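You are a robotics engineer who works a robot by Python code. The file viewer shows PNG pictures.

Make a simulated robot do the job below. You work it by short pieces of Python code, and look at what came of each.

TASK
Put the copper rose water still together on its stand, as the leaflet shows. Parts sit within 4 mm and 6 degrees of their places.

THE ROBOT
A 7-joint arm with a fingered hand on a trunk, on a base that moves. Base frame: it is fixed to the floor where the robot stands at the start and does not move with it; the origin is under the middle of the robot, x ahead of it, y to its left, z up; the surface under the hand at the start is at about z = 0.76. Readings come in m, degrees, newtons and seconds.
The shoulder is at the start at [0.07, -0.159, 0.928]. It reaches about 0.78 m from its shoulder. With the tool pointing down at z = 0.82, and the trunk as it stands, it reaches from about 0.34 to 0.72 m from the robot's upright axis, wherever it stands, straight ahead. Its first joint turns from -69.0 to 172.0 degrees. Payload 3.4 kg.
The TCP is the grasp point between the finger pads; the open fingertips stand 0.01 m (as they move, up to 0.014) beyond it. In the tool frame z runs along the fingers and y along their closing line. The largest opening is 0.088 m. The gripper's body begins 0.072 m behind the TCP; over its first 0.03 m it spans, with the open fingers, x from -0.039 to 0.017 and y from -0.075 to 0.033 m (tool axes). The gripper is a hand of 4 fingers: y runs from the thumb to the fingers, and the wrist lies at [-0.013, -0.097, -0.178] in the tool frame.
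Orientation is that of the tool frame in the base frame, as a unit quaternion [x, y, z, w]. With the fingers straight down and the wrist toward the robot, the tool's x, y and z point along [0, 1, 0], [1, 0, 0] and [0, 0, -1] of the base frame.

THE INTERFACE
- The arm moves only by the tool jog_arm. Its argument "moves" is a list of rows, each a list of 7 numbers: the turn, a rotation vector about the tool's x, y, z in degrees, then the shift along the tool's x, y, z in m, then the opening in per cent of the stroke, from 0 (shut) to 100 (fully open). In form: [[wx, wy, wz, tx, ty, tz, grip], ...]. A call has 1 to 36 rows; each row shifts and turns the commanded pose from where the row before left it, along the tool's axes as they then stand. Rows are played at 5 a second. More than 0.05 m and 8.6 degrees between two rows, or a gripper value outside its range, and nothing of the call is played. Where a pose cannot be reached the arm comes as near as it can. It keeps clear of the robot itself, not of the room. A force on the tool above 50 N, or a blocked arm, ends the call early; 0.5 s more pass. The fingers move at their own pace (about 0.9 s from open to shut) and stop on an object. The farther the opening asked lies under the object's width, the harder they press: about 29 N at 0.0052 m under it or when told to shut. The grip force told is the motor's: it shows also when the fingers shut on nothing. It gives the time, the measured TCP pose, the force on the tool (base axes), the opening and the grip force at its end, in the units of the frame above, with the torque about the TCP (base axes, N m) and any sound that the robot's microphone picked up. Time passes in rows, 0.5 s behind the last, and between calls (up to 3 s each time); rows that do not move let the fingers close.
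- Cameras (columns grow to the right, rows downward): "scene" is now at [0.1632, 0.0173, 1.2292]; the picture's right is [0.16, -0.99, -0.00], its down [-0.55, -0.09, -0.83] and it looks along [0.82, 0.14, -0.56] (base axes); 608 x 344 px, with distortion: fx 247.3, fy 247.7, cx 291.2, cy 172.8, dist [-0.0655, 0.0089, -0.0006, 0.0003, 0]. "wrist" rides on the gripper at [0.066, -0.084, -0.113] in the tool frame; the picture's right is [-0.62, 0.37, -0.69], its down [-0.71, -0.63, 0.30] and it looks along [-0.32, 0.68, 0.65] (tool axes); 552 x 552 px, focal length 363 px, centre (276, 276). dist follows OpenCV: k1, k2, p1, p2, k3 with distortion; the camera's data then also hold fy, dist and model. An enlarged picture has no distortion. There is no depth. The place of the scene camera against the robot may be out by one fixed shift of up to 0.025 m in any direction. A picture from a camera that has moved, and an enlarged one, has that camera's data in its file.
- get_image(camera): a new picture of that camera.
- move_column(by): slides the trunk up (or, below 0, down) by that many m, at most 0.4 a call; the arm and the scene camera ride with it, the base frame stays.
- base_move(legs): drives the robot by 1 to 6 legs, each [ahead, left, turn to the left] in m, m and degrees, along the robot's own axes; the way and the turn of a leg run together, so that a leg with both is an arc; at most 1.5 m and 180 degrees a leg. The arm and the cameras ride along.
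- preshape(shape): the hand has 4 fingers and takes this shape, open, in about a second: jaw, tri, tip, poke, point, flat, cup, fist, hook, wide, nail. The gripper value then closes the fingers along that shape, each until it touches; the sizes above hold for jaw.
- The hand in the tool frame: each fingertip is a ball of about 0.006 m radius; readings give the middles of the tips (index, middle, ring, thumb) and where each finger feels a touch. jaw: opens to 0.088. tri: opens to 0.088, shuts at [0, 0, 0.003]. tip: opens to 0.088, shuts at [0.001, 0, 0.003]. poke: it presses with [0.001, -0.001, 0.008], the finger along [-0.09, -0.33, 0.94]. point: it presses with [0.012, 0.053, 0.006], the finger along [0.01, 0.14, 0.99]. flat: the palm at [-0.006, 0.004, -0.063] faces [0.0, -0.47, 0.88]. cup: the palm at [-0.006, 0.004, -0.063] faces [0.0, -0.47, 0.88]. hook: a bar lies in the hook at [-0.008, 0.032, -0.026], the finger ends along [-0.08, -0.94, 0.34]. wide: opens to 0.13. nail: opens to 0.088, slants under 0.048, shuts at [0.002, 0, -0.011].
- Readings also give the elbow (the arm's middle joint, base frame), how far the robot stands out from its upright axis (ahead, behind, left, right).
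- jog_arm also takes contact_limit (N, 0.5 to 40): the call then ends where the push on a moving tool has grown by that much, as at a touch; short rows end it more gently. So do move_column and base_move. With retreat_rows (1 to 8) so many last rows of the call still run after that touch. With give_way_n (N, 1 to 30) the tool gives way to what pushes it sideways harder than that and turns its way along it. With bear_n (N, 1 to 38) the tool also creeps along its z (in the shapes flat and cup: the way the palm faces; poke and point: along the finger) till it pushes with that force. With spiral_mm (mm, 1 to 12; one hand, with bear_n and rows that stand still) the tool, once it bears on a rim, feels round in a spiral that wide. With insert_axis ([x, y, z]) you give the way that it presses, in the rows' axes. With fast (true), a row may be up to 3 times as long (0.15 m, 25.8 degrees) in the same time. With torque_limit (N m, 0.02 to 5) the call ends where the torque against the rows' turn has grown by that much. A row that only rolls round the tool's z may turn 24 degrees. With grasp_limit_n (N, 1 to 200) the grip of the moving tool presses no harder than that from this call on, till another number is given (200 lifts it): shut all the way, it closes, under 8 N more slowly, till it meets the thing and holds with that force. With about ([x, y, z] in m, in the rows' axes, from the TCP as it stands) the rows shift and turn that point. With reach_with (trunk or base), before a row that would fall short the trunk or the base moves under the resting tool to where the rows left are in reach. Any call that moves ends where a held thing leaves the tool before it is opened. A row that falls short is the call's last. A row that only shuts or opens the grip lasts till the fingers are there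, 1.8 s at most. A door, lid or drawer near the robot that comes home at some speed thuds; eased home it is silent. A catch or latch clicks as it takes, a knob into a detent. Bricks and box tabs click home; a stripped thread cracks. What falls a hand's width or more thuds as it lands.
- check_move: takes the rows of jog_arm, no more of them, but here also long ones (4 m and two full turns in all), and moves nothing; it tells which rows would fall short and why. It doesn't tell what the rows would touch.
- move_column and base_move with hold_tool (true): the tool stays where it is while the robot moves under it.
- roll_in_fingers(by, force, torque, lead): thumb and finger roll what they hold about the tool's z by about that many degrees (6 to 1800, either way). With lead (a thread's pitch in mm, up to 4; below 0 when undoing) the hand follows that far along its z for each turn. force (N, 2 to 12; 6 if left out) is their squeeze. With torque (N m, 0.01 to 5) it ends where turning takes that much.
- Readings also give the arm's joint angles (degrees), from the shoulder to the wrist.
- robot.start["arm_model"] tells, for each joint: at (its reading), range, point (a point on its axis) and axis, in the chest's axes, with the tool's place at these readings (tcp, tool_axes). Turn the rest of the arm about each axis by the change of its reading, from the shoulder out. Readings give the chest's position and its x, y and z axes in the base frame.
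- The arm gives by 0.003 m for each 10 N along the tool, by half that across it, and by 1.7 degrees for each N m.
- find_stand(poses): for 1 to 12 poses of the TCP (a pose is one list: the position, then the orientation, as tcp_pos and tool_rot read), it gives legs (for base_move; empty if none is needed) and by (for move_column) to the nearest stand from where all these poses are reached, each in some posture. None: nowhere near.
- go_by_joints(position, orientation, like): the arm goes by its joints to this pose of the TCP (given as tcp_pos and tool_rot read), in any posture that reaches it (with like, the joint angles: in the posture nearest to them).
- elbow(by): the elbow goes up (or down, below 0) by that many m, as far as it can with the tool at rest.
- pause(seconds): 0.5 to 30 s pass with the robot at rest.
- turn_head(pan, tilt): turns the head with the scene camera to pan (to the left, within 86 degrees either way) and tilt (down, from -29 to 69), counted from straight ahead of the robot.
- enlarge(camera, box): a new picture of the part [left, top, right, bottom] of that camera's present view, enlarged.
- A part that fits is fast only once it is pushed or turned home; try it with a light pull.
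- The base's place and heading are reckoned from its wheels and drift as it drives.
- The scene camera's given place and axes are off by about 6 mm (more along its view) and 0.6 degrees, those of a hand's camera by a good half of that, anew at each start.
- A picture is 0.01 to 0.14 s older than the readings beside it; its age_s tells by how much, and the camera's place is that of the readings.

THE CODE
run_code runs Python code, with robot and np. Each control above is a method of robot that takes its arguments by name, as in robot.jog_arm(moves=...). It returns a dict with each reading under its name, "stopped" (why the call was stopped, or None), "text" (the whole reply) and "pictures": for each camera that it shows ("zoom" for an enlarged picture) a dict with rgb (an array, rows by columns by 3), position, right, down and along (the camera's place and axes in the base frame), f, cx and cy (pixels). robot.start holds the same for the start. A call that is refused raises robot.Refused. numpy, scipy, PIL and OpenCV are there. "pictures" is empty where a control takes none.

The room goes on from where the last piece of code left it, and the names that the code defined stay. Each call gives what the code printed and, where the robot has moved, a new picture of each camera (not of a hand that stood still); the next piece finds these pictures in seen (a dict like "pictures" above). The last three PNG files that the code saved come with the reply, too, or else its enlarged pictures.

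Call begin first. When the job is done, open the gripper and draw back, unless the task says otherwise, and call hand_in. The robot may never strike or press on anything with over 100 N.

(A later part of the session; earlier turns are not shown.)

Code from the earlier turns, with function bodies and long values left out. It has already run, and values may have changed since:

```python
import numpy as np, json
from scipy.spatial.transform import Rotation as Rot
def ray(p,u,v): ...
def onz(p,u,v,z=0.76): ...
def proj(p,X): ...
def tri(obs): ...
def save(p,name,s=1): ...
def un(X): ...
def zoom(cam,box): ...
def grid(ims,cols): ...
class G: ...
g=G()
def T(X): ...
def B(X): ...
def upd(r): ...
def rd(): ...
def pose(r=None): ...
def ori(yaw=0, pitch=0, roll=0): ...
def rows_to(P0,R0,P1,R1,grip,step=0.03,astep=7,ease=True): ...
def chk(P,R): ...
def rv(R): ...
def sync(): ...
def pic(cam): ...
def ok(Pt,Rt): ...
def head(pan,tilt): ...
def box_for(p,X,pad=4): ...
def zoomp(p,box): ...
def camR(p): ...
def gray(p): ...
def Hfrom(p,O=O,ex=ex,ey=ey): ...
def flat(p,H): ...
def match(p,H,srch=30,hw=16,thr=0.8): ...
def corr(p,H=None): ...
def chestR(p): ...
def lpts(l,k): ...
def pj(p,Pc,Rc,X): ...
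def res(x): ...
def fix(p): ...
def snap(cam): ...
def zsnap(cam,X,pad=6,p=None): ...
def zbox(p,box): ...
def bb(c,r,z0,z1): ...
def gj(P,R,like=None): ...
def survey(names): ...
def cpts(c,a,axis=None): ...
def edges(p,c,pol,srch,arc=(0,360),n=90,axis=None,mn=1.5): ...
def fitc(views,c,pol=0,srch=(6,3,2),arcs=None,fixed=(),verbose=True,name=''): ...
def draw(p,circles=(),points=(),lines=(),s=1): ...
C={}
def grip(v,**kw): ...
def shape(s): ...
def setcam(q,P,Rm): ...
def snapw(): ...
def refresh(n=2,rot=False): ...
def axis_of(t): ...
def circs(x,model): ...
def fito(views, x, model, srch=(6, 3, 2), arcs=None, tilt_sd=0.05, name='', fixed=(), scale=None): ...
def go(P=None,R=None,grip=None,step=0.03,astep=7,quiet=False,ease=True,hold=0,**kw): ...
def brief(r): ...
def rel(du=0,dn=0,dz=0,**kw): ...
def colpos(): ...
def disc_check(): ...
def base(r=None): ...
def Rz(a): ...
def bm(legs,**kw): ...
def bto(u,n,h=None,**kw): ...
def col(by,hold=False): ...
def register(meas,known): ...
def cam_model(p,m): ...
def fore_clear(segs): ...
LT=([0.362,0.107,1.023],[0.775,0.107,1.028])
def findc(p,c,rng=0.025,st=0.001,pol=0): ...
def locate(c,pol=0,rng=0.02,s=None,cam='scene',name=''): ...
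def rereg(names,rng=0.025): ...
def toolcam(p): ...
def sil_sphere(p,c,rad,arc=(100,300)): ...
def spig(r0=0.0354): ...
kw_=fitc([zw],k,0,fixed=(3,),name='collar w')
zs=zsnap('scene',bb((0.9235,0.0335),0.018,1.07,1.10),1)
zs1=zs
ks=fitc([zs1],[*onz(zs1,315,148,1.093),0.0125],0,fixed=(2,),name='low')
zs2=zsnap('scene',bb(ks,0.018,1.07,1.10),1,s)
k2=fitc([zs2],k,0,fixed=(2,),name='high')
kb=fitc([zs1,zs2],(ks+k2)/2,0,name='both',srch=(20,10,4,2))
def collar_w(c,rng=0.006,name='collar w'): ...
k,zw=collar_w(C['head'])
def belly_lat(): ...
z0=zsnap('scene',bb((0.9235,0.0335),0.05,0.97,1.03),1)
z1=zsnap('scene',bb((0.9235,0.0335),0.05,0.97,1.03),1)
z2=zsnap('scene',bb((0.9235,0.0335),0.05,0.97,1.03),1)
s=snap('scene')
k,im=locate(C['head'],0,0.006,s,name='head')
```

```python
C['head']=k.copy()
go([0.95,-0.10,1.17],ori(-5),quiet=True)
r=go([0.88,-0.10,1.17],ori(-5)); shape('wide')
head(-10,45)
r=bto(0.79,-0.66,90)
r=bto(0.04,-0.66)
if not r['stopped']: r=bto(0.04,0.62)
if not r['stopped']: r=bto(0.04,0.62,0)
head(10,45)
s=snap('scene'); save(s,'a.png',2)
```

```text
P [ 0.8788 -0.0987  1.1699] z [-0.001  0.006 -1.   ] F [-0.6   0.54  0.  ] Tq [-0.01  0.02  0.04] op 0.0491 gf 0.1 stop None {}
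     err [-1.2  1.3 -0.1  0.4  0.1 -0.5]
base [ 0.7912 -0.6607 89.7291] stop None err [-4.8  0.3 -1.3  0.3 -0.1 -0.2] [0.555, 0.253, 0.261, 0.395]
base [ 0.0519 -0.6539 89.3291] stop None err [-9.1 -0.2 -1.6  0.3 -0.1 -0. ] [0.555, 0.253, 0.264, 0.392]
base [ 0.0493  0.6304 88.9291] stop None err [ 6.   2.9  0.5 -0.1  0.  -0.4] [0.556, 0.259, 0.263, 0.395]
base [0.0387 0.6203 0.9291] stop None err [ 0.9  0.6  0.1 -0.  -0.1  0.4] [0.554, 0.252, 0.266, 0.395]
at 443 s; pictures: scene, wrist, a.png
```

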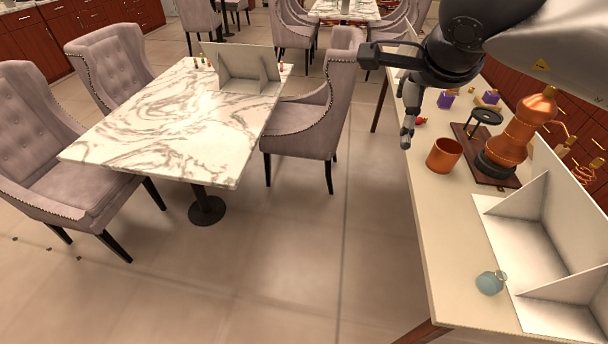

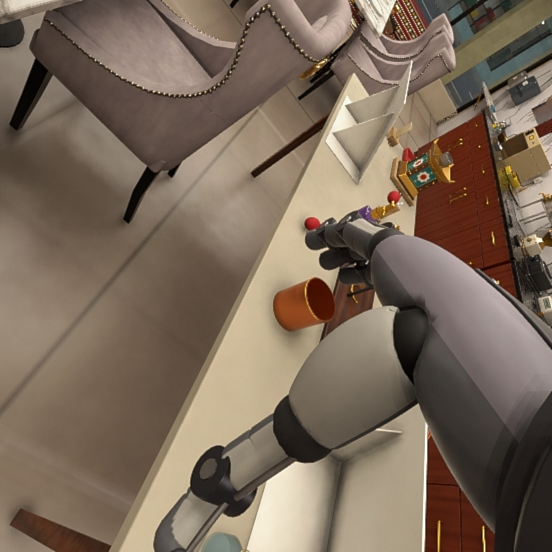

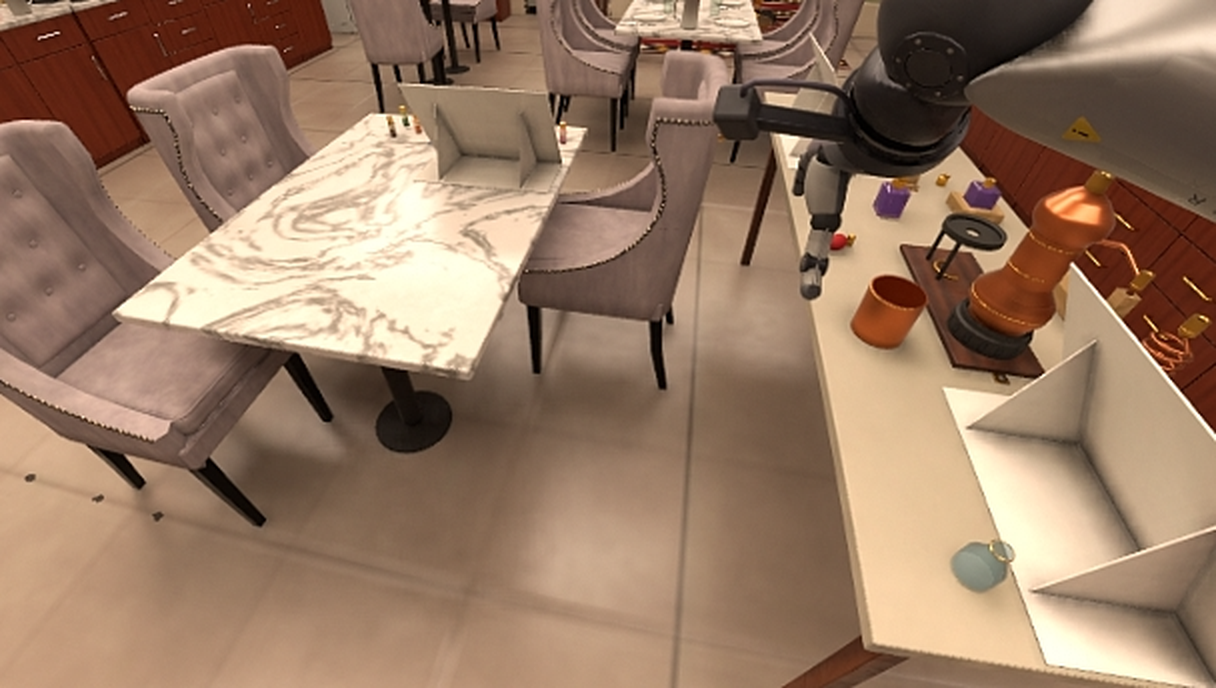

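```python
print('marble',onz(s,235,188,0.75),'chair leg',onz(s,331,194,0),'corner',onz(s,433,322,0.7555))
r=bto(0.40,0.64,-12)
head(-25,45)
C['coil'][3]=0.012
rereg(['ringO','bucket','head'],0.03); print(base())
print(ok([0.9078,0.2308,0.95],ori(-115)),g.chk[:200])
```

```text
marble [0.679  0.9313 0.75  ] chair leg [ 1.3685  0.5735 -0.    ] corner [0.3728 0.3474 0.7555]
base [  0.3988   0.641  -12.2709] stop None err [ 0.9 -0.3  0.3  0.1 -0.2  0.4] [0.554, 0.257, 0.265, 0.395]
ringO [1.14   0.0236 0.8763 0.058 ] n [89] med px 0.2
bucket [0.9238 0.2205 0.8512 0.0454] n [90] med px 0.02
head [0.9384 0.0236 1.0884 0.0131] n [90] med px 0.25
reg ang -0.02 shift at mean [-0.0164  0.0102] res mm [[0.0004, -0.0002], [-0.0002, -0.0001], [-0.0002, 0.0003]]
[  0.3826   0.6513 -12.2881]
True every row is in reach
fingertips at the last pose, as now bent (base frame): [[0.933, 0.408, 0.962], [0.931, 0.394, 0.961], [0.928, 0.38, 0.965], [0.794, 0.433, 0.963]]
at 447 s; pictures: scene, wrist, reg.png
```

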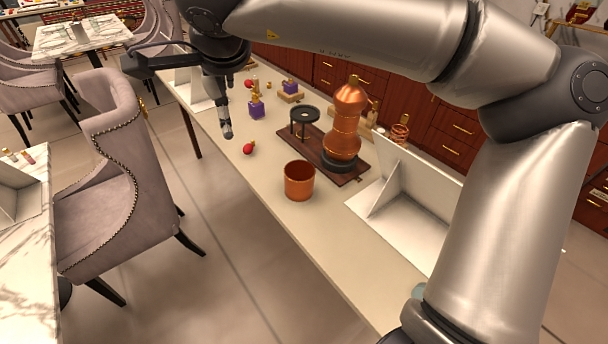

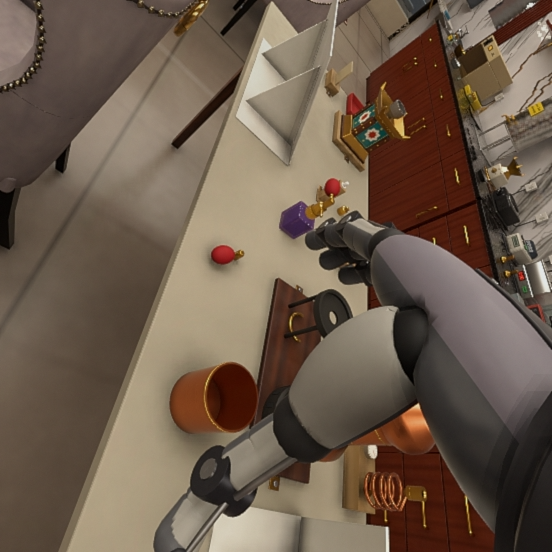

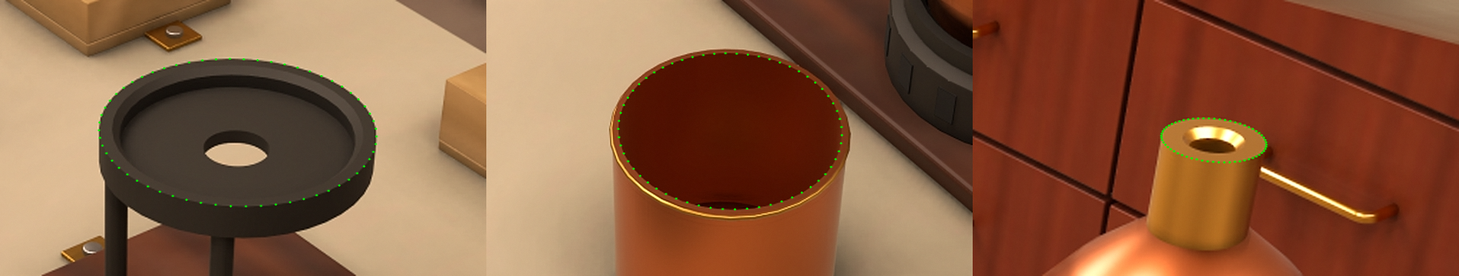

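```python
TW=([0.923,0.034,0.80],[0.923,0.034,1.09])
Rb=ori(-118); Pb=np.array([0.9078,0.2308,0])+0.004*Rb[:,0]
go([Pb[0],Pb[1]+0.03,1.12],Rb,grip=92,quiet=True); fore_clear([LT,TW])
go([Pb[0],Pb[1],1.0],Rb,quiet=True); fore_clear([LT,TW])
r=go([Pb[0],Pb[1],0.90],Rb,hold=2,contact_limit=6); fore_clear([LT,TW]); print(r['joint angles'],r['fingertips']); refresh(2,True)
w=snapw(); bw=fitc([w],C['bucket'],1,fixed=(2,3),name='bucket'); fitc([w],C['bucket'],1,fixed=(3,),name='bucket')
save(draw(w,[bw],s=1.5),'a.png')
```

```text
wrist [0.8197 0.2965 1.2975] elbow [0.5358 0.2618 1.2297] forearm axis clearance [np.float64(0.257), np.float64(0.35)]
wrist [0.8203 0.2663 1.177 ] elbow [0.5308 0.2396 1.1922] forearm axis clearance [np.float64(0.213), np.float64(0.269)]
  P [0.9123 0.2326 0.8998] z [ 0.008  0.002 -1.   ] F [-0.16  0.03 -0.08] Tq [0.   0.   0.01] op 0.1209 gf 0.1 stop None {}
     err [ 2.6 -1.7 -0.2  0.1 -0.5  0.7]
wrist [0.8187 0.2652 1.0771] elbow [0.5411 0.2334 1.1631] forearm axis clearance [np.float64(0.166), np.float64(0.254)]
[118.3, 53.7, 46.7, 87.7, 75.5, 46.1, -122.5] [[0.0049, 0.0653, -0.0081], [-0.0081, 0.0664, -0.0068], [-0.0233, 0.0657, -0.0105], [-0.0009, -0.0663, -0.0091]]
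bucket [0.9063 0.2285 0.8512 0.0454] n [59] med px 0.68
bucket [0.9043 0.2304 0.8551 0.0454] n [75] med px 0.55
at 457 s; pictures: scene, wrist, a.png
```

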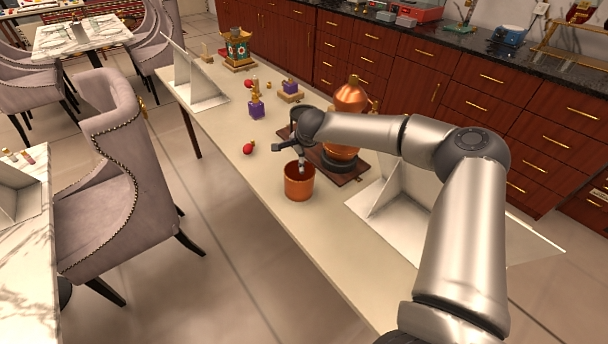

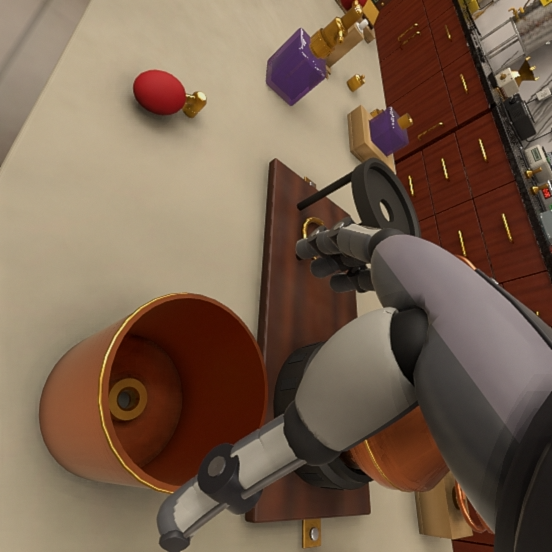

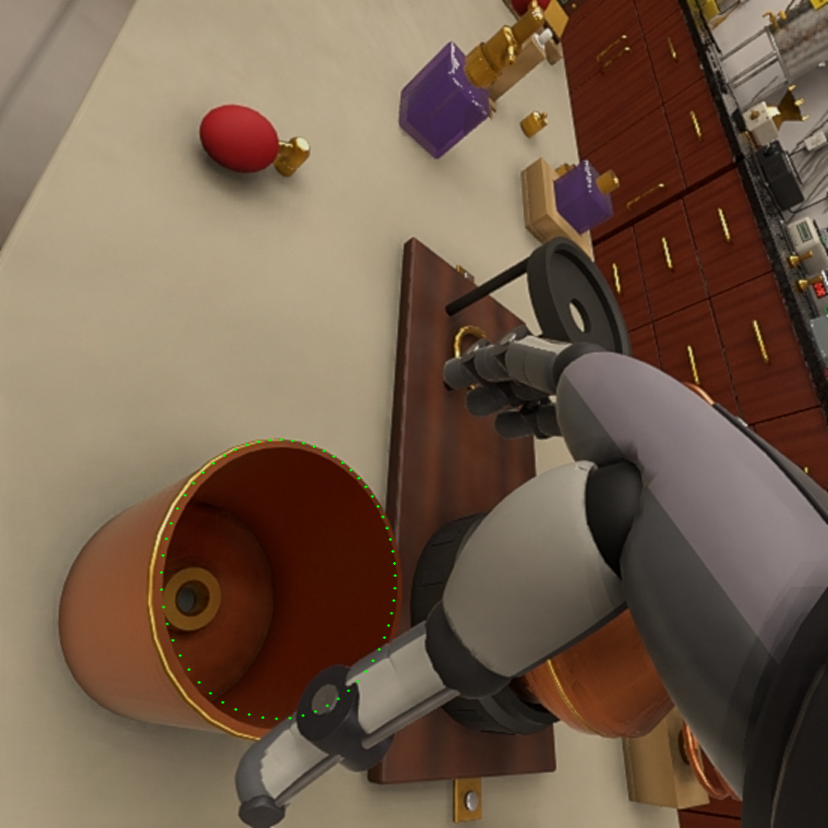

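```python
w=snapw(); zw=zbox(w,[80,280,290,500]); zg=zbox(w,[95,368,160,432])
X=onz(w,188,389,0.8512); print(X)
bw=fitc([zw],[*X,0.0454],1,fixed=(2,3),name='bucket',srch=(8,4,2)); b2=fitc([zw],bw,1,fixed=(3,),name='bucket',srch=(4,2))
# socket on the axis
o,d=ray(w,127.5,399); A=np.array([bw[0],bw[1]]); t=((A-o[:2])@d[:2])/(d[:2]@d[:2]); Xg=o+t*d; print('socket',Xg)
gO=fitc([zg],[*Xg,0.0125],0,fixed=(2,),name='sock outer',srch=(16,6,2)); gI=fitc([zg],[*gO[:3],0.007],0,fixed=(0,1,2),name='sock chamfer',srch=(10,4,2))
save(grid([draw(zw,[bw]),draw(zg,[gO,gI])],2),'a.png',1.5)
```

```text
[0.9    0.2335 0.8512]
bucket [0.9011 0.2321 0.8512 0.0454] n [21] med px 0.69
bucket [0.9013 0.2321 0.8528 0.0454] n [24] med px 0.68
socket [0.9018 0.2323 0.7782]
sock outer [0.902  0.2317 0.7782 0.0125] n [89] med px 0.01
sock chamfer [0.902  0.2317 0.7782 0.0075] n [90] med px 0.0
at 457 s; pictures: a.png
```

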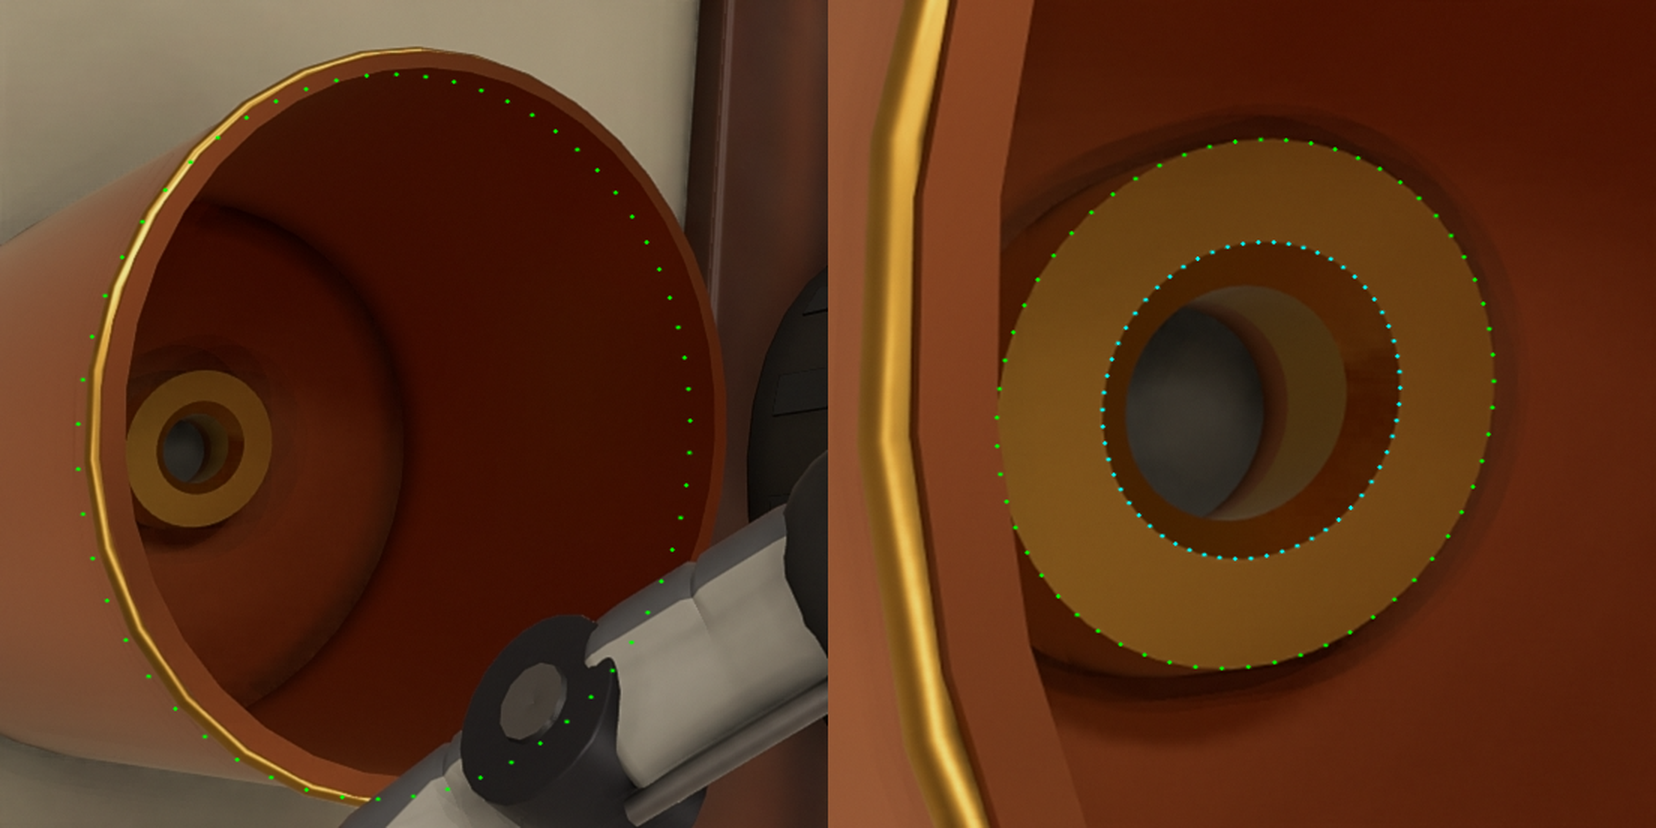

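```python
def cfrom(p,uv,z,s=1.0):
    X=np.array([onz(p,u/s,v/s,z) for u,v in uv]); A=np.c_[2*X[:,:2],np.ones(len(X))]; a=np.linalg.lstsq(A,(X[:,:2]**2).sum(1),rcond=None)[0]
    return np.array([a[0],a[1],z,np.sqrt(a[2]+a[0]**2+a[1]**2)])
bw=cfrom(zw,[(127,380),(185,210),(305,100),(430,67),(560,105),(665,225),(713,400),(693,558),(145,575),(210,685),(370,775)],0.8512,1.5); print(bw)
o,d=ray(zg,*proj(zg,gO[:3])[0]); t=((bw[:2]-o[:2])@d[:2])/(d[:2]@d[:2]); Xg=o+t*d; print('socket',Xg)
Rb=ori(-118); Pb=np.r_[bw[:2],0]+0.004*Rb[:,0]; print(Pb)
go([Pb[0],Pb[1],0.865],Rb,quiet=True,grip=88)
r=go([Pb[0],Pb[1],0.839],step=0.005,contact_limit=3,hold=2); fore_clear([LT,TW])
w0=snapw(); bk_w0=w0
if not r['stopped']:
    r=grip(0,grasp_limit_n=7); r=grip(0,grasp_limit_n=14); r=rd(); r=rd(); brief(r); print(r['fingertips'],r.get('touch'))
    w1=snapw()
    r=rel(0,0,0.015,step=0.004,hold=4); print(r['fingertips'],r.get('touch'))
    w=snapw(); save(grid([w0['rgb'],w1['rgb'],w['rgb']],3),'a.png',1.1)
```

```text
[0.9034 0.2274 0.8512 0.0458]
socket [0.9036 0.2274 0.768 ]
[0.9053 0.2309 0.    ]
  P [0.9045 0.2318 0.8384] z [-0.007  0.001 -1.   ] F [-0.69  0.32  0.22] Tq [-0.01 -0.03  0.02] op 0.1131 gf 0.1 stop None {}
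     err [-0.8  0.9 -0.6  0.1  0.4 -0.4]
wrist [0.8142 0.2663 1.0171] elbow [0.5496 0.2344 1.1407] forearm axis clearance [np.float64(0.152), np.float64(0.256)]
  P [0.9047 0.2316 0.841 ] z [-0.005  0.002 -1.   ] F [-0.77 -0.8   1.49] Tq [-0.02 -0.07 -0.03] op 0.0945 gf 13.8 stop None {}
[[0.0049, 0.0522, -0.0001], [-0.0091, 0.0497, 0.0029], [-0.0234, 0.0449, -0.0004], [0.0009, -0.052, -0.0018]] [[0.0056, 0.0457, -0.0153], [-0.0073, 0.0457, 0.0033], [-0.0227, 0.0406, 0.0003], [0.0018, -0.0476, -0.0137]]
  P [0.9054 0.2317 0.8546] z [-0.007  0.001 -1.   ] F [-0.28  0.29 -2.62] Tq [-0.03 -0.03  0.01] op 0.0945 gf 14.2 stop None {}
     err [ 0.1  0.8  0.6  0.1  0.4 -0.3]
[[0.0051, 0.0517, 0.0006], [-0.0092, 0.0489, 0.0033], [-0.0224, 0.0452, 0.0012], [0.0003, -0.0528, -0.0015]] [[0.0055, 0.0448, -0.0137], [-0.0079, 0.0459, 0.0029], [-0.0221, 0.0418, 0.0007], [0.001, -0.0483, -0.0139]]
at 465 s; pictures: scene, wrist, a.png
```

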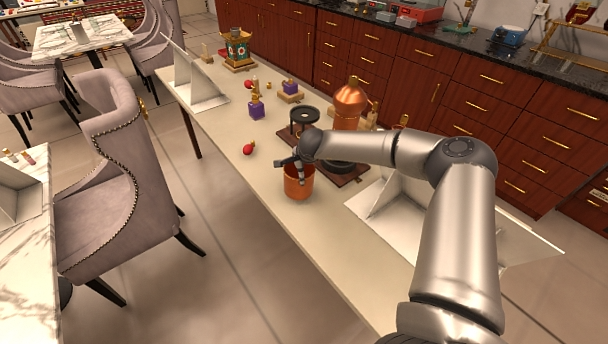

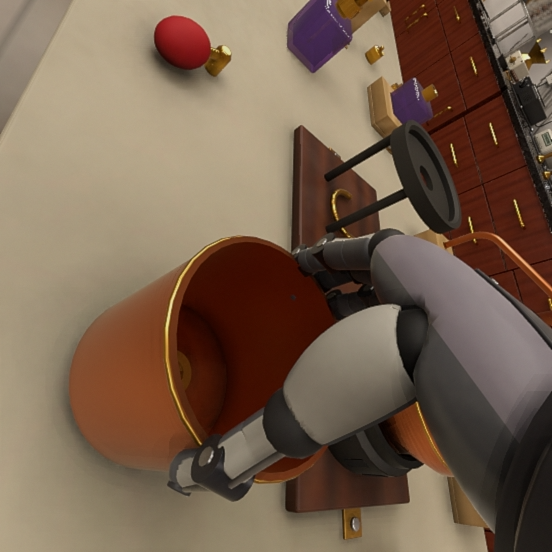

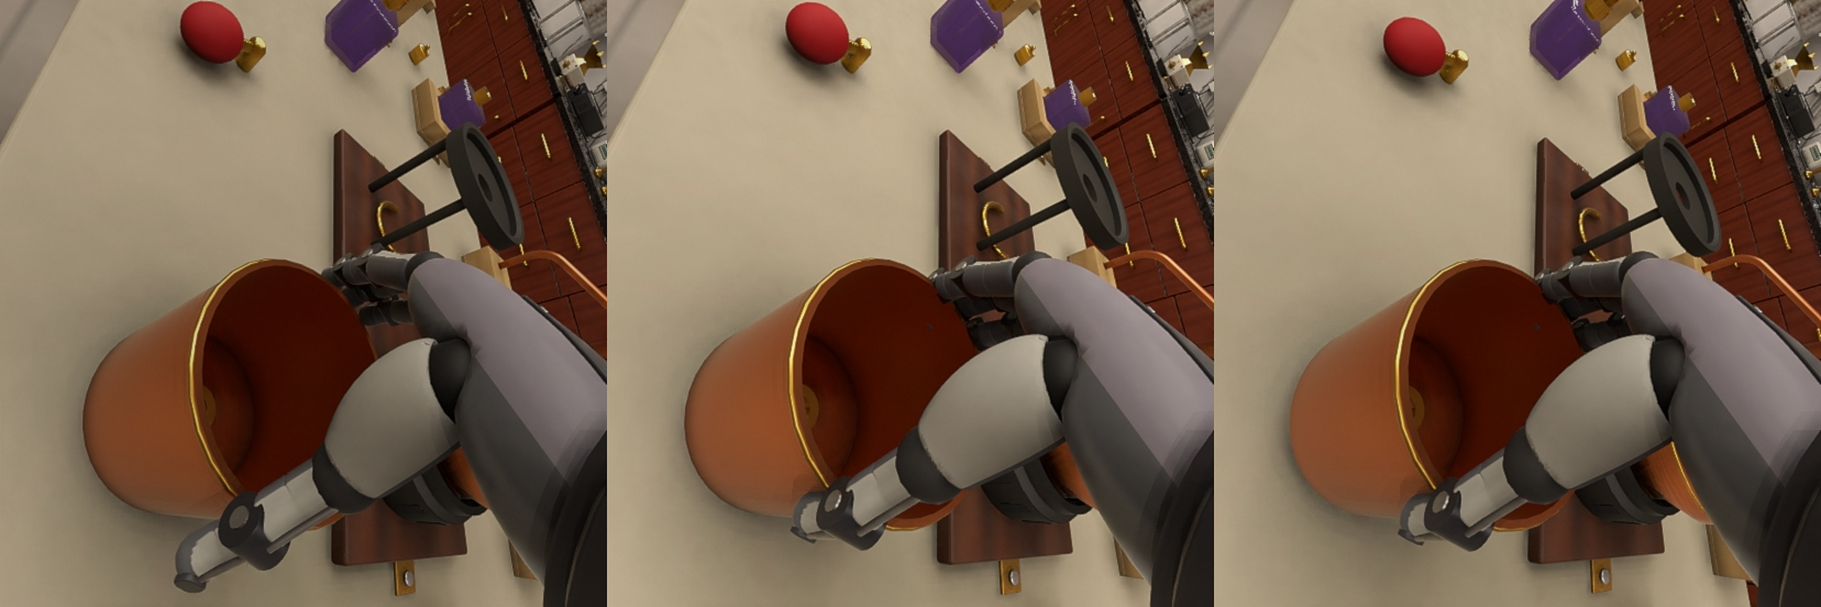

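```python
rel(0,0.01,0.12,step=0.015,quiet=True)
r=go([0.835,0.46,1.17],ori(-107),step=0.015,astep=3,hold=2); print(r['joint angles']); bk_w1=snapw()
r=bto(0.383,0.651,0); brief(r)
if not r['stopped']: r=bto(0.03,0.65); brief(r)
if not r['stopped']: r=bto(0.03,-0.68); brief(r)
if not r['stopped']: r=bto(0.03,-0.68,90); brief(r)
if not r['stopped']: r=bto(0.88,-0.67); brief(r)
head(-10,45)
```

```text
P [0.8373 0.4631 1.172 ] z [-0.008 -0.002 -1.   ] F [-0.42  0.43 -2.33] Tq [ 0.   -0.03  0.  ] op 0.0945 gf 14.0 stop None {}
     err [ 2.3  3.1  2.  -0.1  0.5 -0.2]
[146.9, 38.5, 67.4, 99.3, 102.5, 81.1, -119.5]
base [ 0.384   0.6472 -0.0881] stop None err [-0.2  7.4  2.3 -0.2  0.4 -0.1] [0.546, 0.257, 0.266, 0.387]
  P [0.8664 0.5633 1.1723] z [-0.008 -0.003 -1.   ] F [-0.65 -0.16 -2.8 ] Tq [ 0.03 -0.01 -0.02] op 0.0945 gf 13.8 stop None {}
base [0.0309 0.6504 0.1119] stop None err [ 4.3 -5.   0.  -0.  -0.  -0.4] [0.546, 0.253, 0.266, 0.387]
  P [0.5179 0.5631 1.1723] z [-0.008 -0.003 -1.   ] F [-0.27 -0.76 -1.8 ] Tq [ 0.02 -0.02  0.01] op 0.0947 gf 14.2 stop None {}
base [ 0.027  -0.6597 -0.9881] stop None err [-3.1  4.5 -2.  -0.1  0.1  0.1] [0.546, 0.253, 0.261, 0.385]
  P [ 0.5091 -0.7519  1.1703] z [-0.009 -0.004 -1.   ] F [ 0.25  0.66 -2.3 ] Tq [-0.02 -0.01  0.02] op 0.0921 gf 13.9 stop None {}
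base [ 0.0288 -0.6827 88.6119] stop None err [ 1.  -0.  -0.3  0.1 -0.   0.1] [0.546, 0.241, 0.259, 0.386]
  P [ 0.1298 -0.1982  1.172 ] z [ 0.003 -0.007 -1.   ] F [ 0.93 -0.41 -2.8 ] Tq [ 0.01 -0.04  0.03] op 0.0948 gf 14.1 stop None {}
base [ 0.8831 -0.6625 89.4119] stop None err [ 2.  -2.7 -1.4  0.1  0.1  0.2] [0.546, 0.242, 0.241, 0.387]
  P [ 0.9784 -0.1792  1.1709] z [ 0.001 -0.006 -1.   ] F [-0.43 -0.11 -2.6 ] Tq [ 0.03 -0.01  0.03] op 0.0924 gf 14.0 stop None {}
at 495 s; pictures: scene, wrist
```

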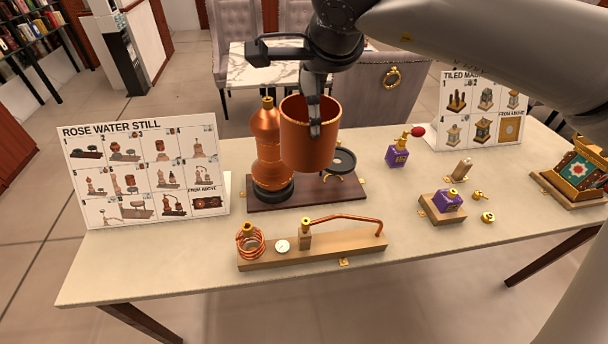

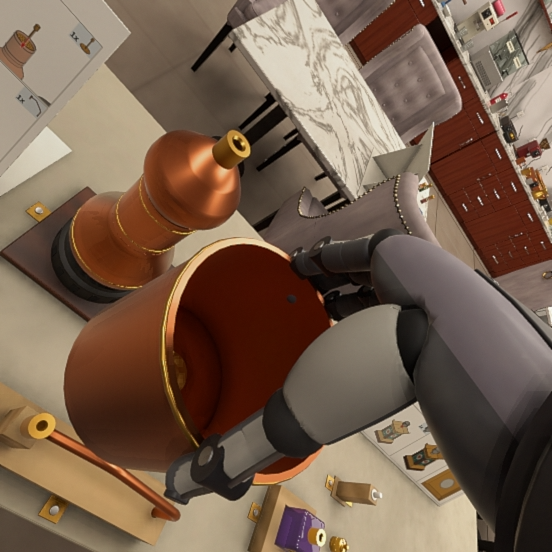

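```python
r=bto(0.92,-0.565,90)
go([1.14,-0.07,1.17],ori(-5),step=0.015,quiet=True)
head(-10,45)
rereg(['coil','thermo','head'],0.03); print(base())
Rb=ori(-5)
go([1.123,0.034,1.08],Rb,step=0.012,quiet=True)
r=go([1.123,0.034,0.985],Rb,step=0.010,hold=3); refresh(2); print(r['joint angles'],r['fingertips']); fore_clear([TW])
s=snap('scene'); zs=zsnap('scene',bb((1.123,0.034),0.06,0.86,1.0),1,s); w=snapw()
save(zs,'a.png',2)
```

```text
base [ 0.9249 -0.5619 90.2119] stop None err [-0.6 -7.3 -0.8 -0.   0.1 -0.1] [0.546, 0.259, 0.257, 0.386]
coil [ 0.8505 -0.2004  0.9175  0.012 ] n [90] med px 0.13
thermo [ 0.9256 -0.2031  0.8098  0.0174] n [90] med px 0.24
head [0.9328 0.0257 1.0884 0.0131] n [90] med px 0.26
reg ang 1.95 shift at mean [-0.0054  0.0069] res mm [[-0.0002, -0.0001], [0.0002, 0.0001], [0.0, 0.0]]
[ 0.9343 -0.5539 92.1616]
  P [1.1213 0.0353 0.9841] z [ 0.002  0.002 -1.   ] F [-0.34  0.03 -2.5 ] Tq [-0.03  0.04  0.02] op 0.0925 gf 13.8 stop None {}
     err [-1.7  1.3 -0.9  0.1 -0.1 -0.2]
[127.2, 50.3, 52.9, 96.4, 81.9, 56.6, -124.9] [[0.0069, 0.049, 0.0015], [-0.0096, 0.0477, 0.0033], [-0.0224, 0.0443, 0.0014], [-0.0003, -0.0545, -0.0006]]
wrist [ 1.1251 -0.0628  1.1619] elbow [ 1.2834 -0.3089  1.1985] forearm axis clearance [np.float64(0.235)]
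at 507 s; pictures: scene, wrist, reg.png, a.png
```

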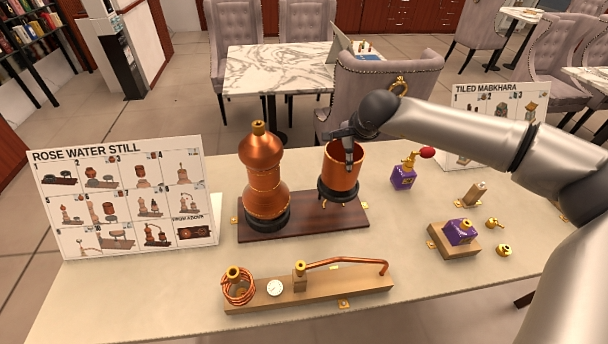

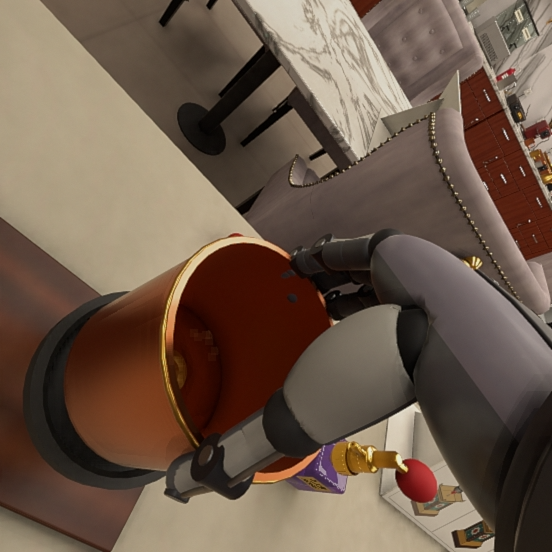

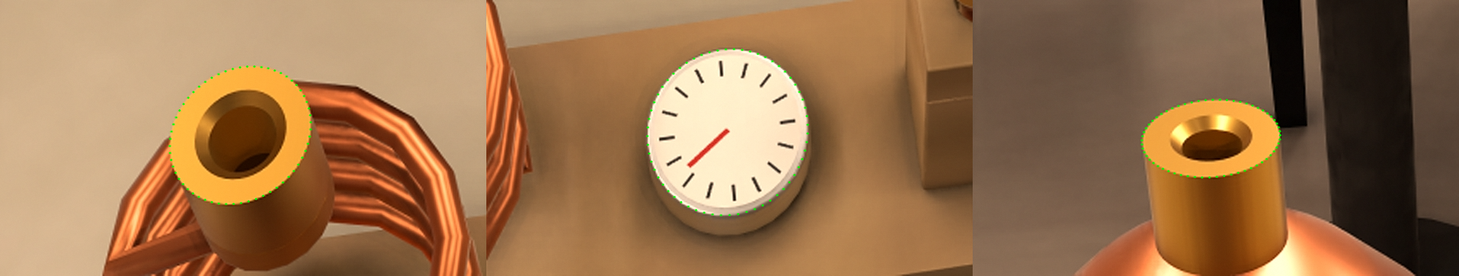

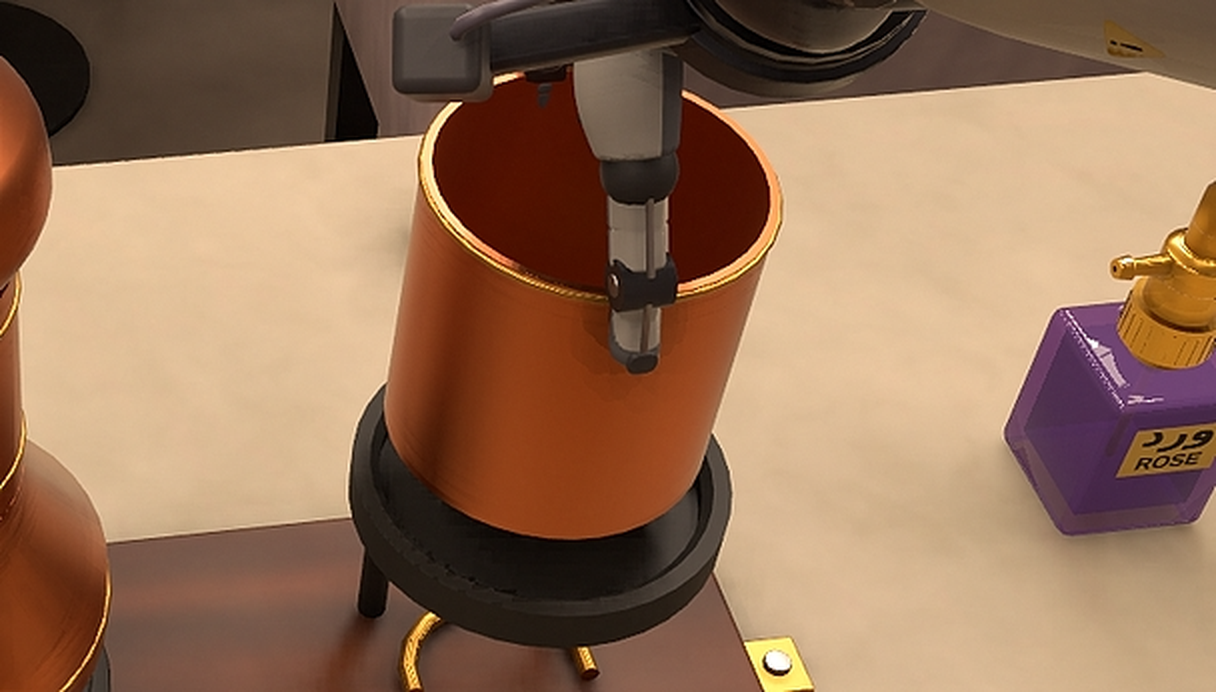

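```python
BM=[(0,0.0454,1),(-0.0953,0.0478,0)]
def bucket_check(x0=None):
    s=snap('scene'); zs=zsnap('scene',bb((1.123,0.034),0.06,0.86,g.cmd[0][2]+0.015),1,s); w=snapw(); zw=zbox(w,[10,225,340,505])
    rs=fitc([zs],C['ringO'],0,fixed=(2,3),arcs=[(150,370)],name='ring s',srch=(5,3,2))
    rw=fitc([zw],C['ringO'],0,fixed=(2,3),arcs=[(150,290)],name='ring w',srch=(8,4,2))
    if x0 is None:
        c=cfrom(zs,[(432,163),(480,243),(560,282),(690,280),(750,245),(769,195),(740,135),(690,102)],g.cmd[0][2]+0.0115,2); print(c); x0=[*c[:3],0,0]
    xs=fito([zs],x0,BM,arcs=[[(0,360),(185,330)]],name='bucket s',srch=(7,4,2))
    xw=fito([zw],xs,BM,arcs=[[(60,260),(170,280)]],name='bucket w',srch=(10,5,2))
    print('bottom s',circs(xs,BM)[1][:3],'bottom w',circs(xw,BM)[1][:3])
    save(grid([draw(zs,circs(xs,BM)+[rs]),draw(zw,circs(xw,BM)+[rw])],2),'a.png',1.5); return xs,xw
xs,xw=bucket_check()
```

```text
ring s [1.1233 0.0342 0.8763 0.058 ] n [83] med px 0.21
ring w [1.1238 0.0336 0.8763 0.058 ] n [47] med px 0.24
[1.1215 0.0313 0.9957 0.0447]
bucket s [1.1231 0.0345 0.9934] tilt deg [ 1.19 -0.13] n [44, 60] med px 0.13
bucket w [1.1235 0.0339 0.9945] tilt deg [ 1.31 -0.03] n [44, 60] med px 0.12
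bottom s [1.1211 0.0347 0.8982] bottom w [1.1213 0.0339 0.8993]
at 507 s; pictures: a.png
```

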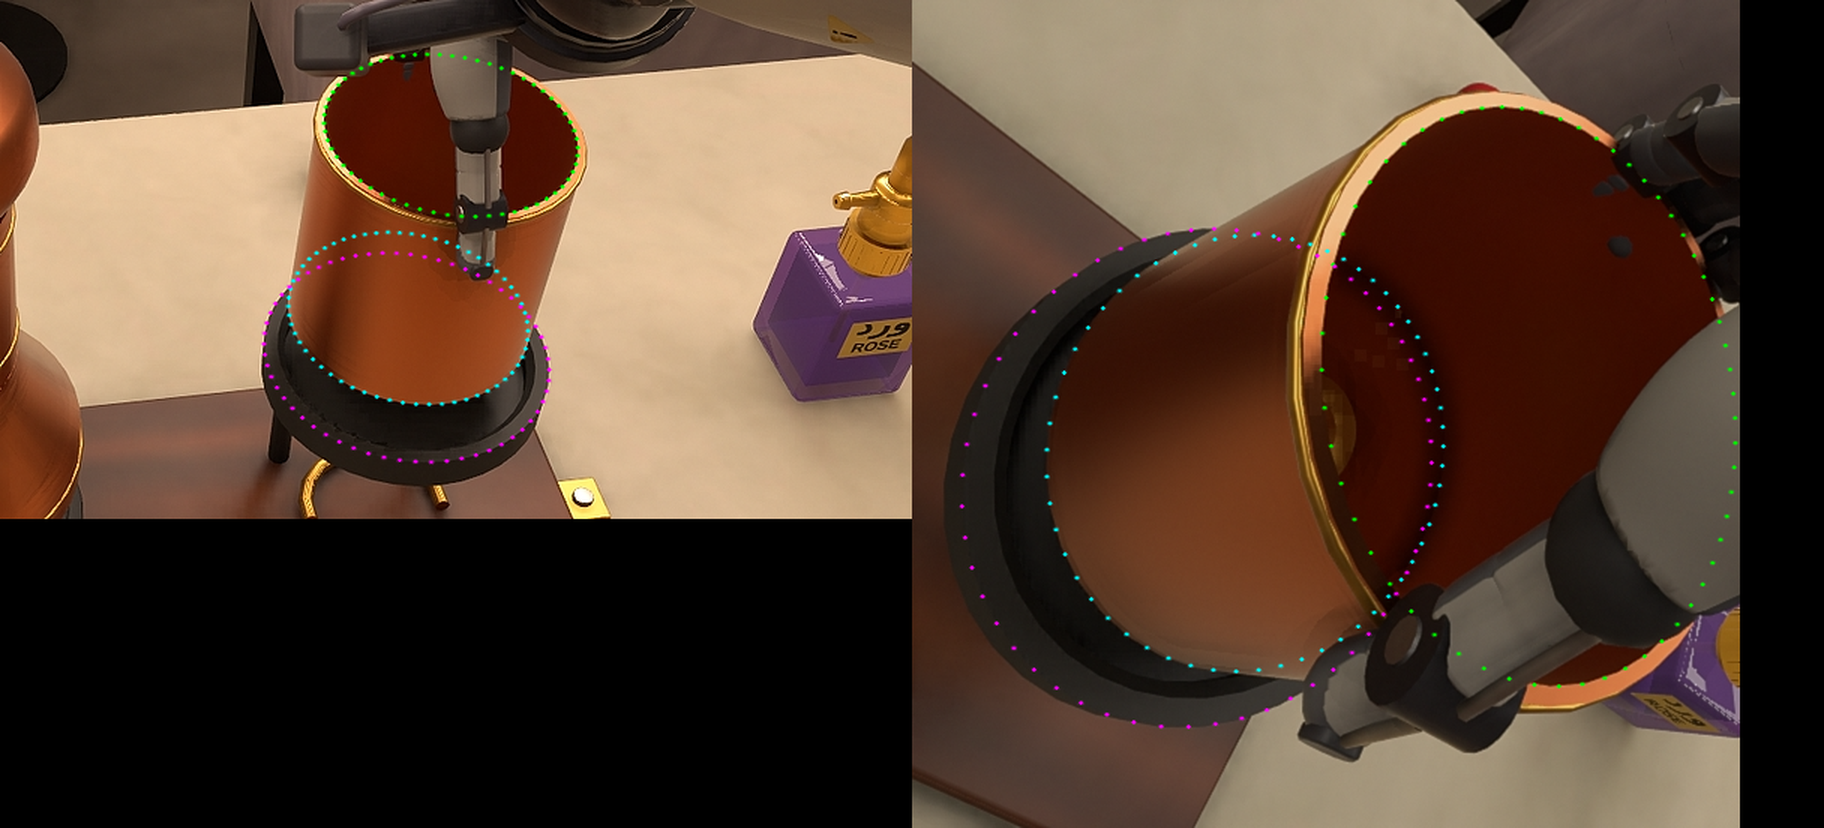

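```python
def level(x,about=None):
    ax=axis_of(x[3:5]); rvec=np.cross(ax,[0,0,1.]); D=Rot.from_rotvec(rvec).as_matrix(); P,R=g.cmd; c=np.array(x[:3]) if about is None else np.array(about)
    return c+D@(P-c),D@R
P,R=level((xs+xw)/2)
r=go(P+np.array([0.0001,-0.0003,-0.014]),R,step=0.004,hold=3,contact_limit=3)
xs,xw=bucket_check([1.1232,0.0342,xs[2]-0.014,0,0])
```

```text
P [1.1233 0.035  0.9701] z [ 0.025 -0.005 -1.   ] F [-0.15 -0.26 -2.27] Tq [ 0.02 -0.02 -0.01] op 0.0926 gf 14.1 stop None {}
     err [ 1.3 -0.3 -0.1 -0.2 -0.2 -0.1]
ring s [1.1232 0.0342 0.8763 0.058 ] n [86] med px 0.24
ring w [1.1233 0.0338 0.8763 0.058 ] n [52] med px 0.26
bucket s [1.1239 0.0348 0.9788] tilt deg [ 0.66 -0.01] n [43, 58] med px 0.22
bucket w [1.124  0.0341 0.9799] tilt deg [ 0.8  -0.31] n [43, 58] med px 0.35
bottom s [1.1228 0.0349 0.8835] bottom w [1.1227 0.0346 0.8846]
at 509 s; pictures: scene, wrist, a.png
```

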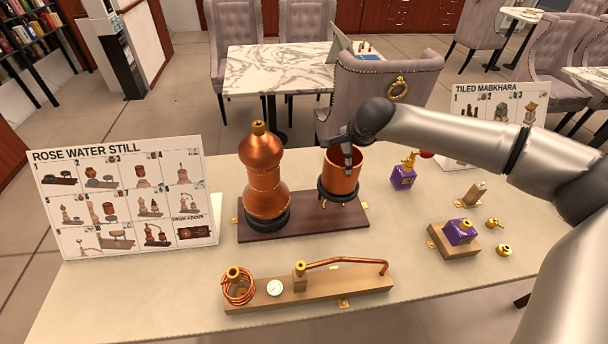

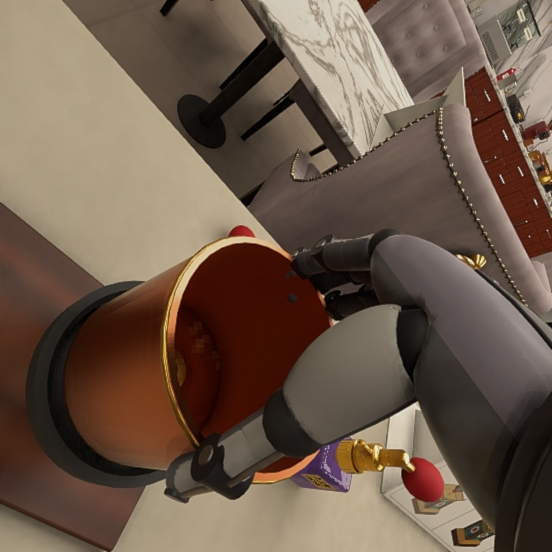

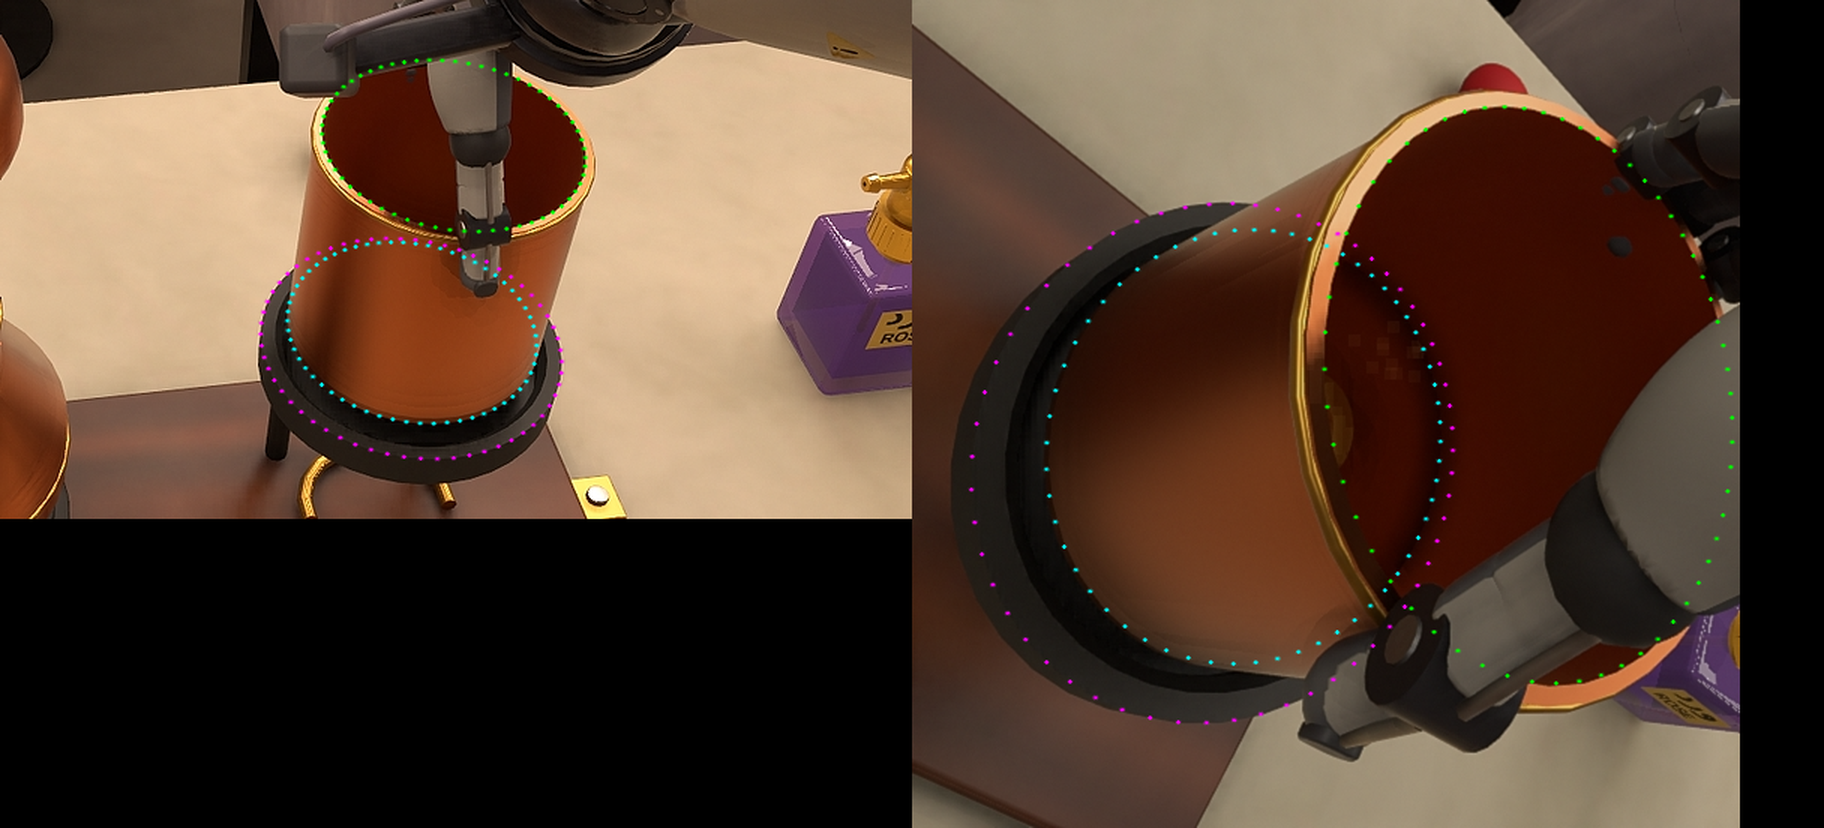

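```python
r=rel(0,-0.0005,-0.022,step=0.0015,contact_limit=3,ease=False); brief(rd())
xs,xw=bucket_check([1.1232,0.0342,0.963,0,0])
```

```text
P [1.1231 0.0349 0.953 ] z [ 0.025 -0.005 -1.   ] F [-0.53 -0.11 -1.7 ] Tq [ 0.03 -0.01  0.  ] op 0.0926 gf 14.4 stop stopped in row 15: contact {}
     err [ 1.2 -0.1  0.  -0.2 -0.2 -0.1]
  P [1.1232 0.035  0.953 ] z [ 0.025 -0.005 -1.   ] F [-0.21 -0.15 -1.48] Tq [ 0.04 -0.01  0.03] op 0.0926 gf 13.5 stop None {}
ring s [1.1234 0.0344 0.8763 0.058 ] n [88] med px 0.01
ring w [1.1219 0.0333 0.8763 0.058 ] n [55] med px 0.25
bucket s [1.1267 0.0378 0.9594] tilt deg [-0.25 -0.71] n [45, 52] med px 0.43
bucket w [1.1249 0.0367 0.9596] tilt deg [-0.76 -0.86] n [44, 11] med px 0.22
bottom s [1.1271 0.039  0.8641] bottom w [1.1262 0.0381 0.8644]
at 513 s; pictures: scene, wrist, a.png
```

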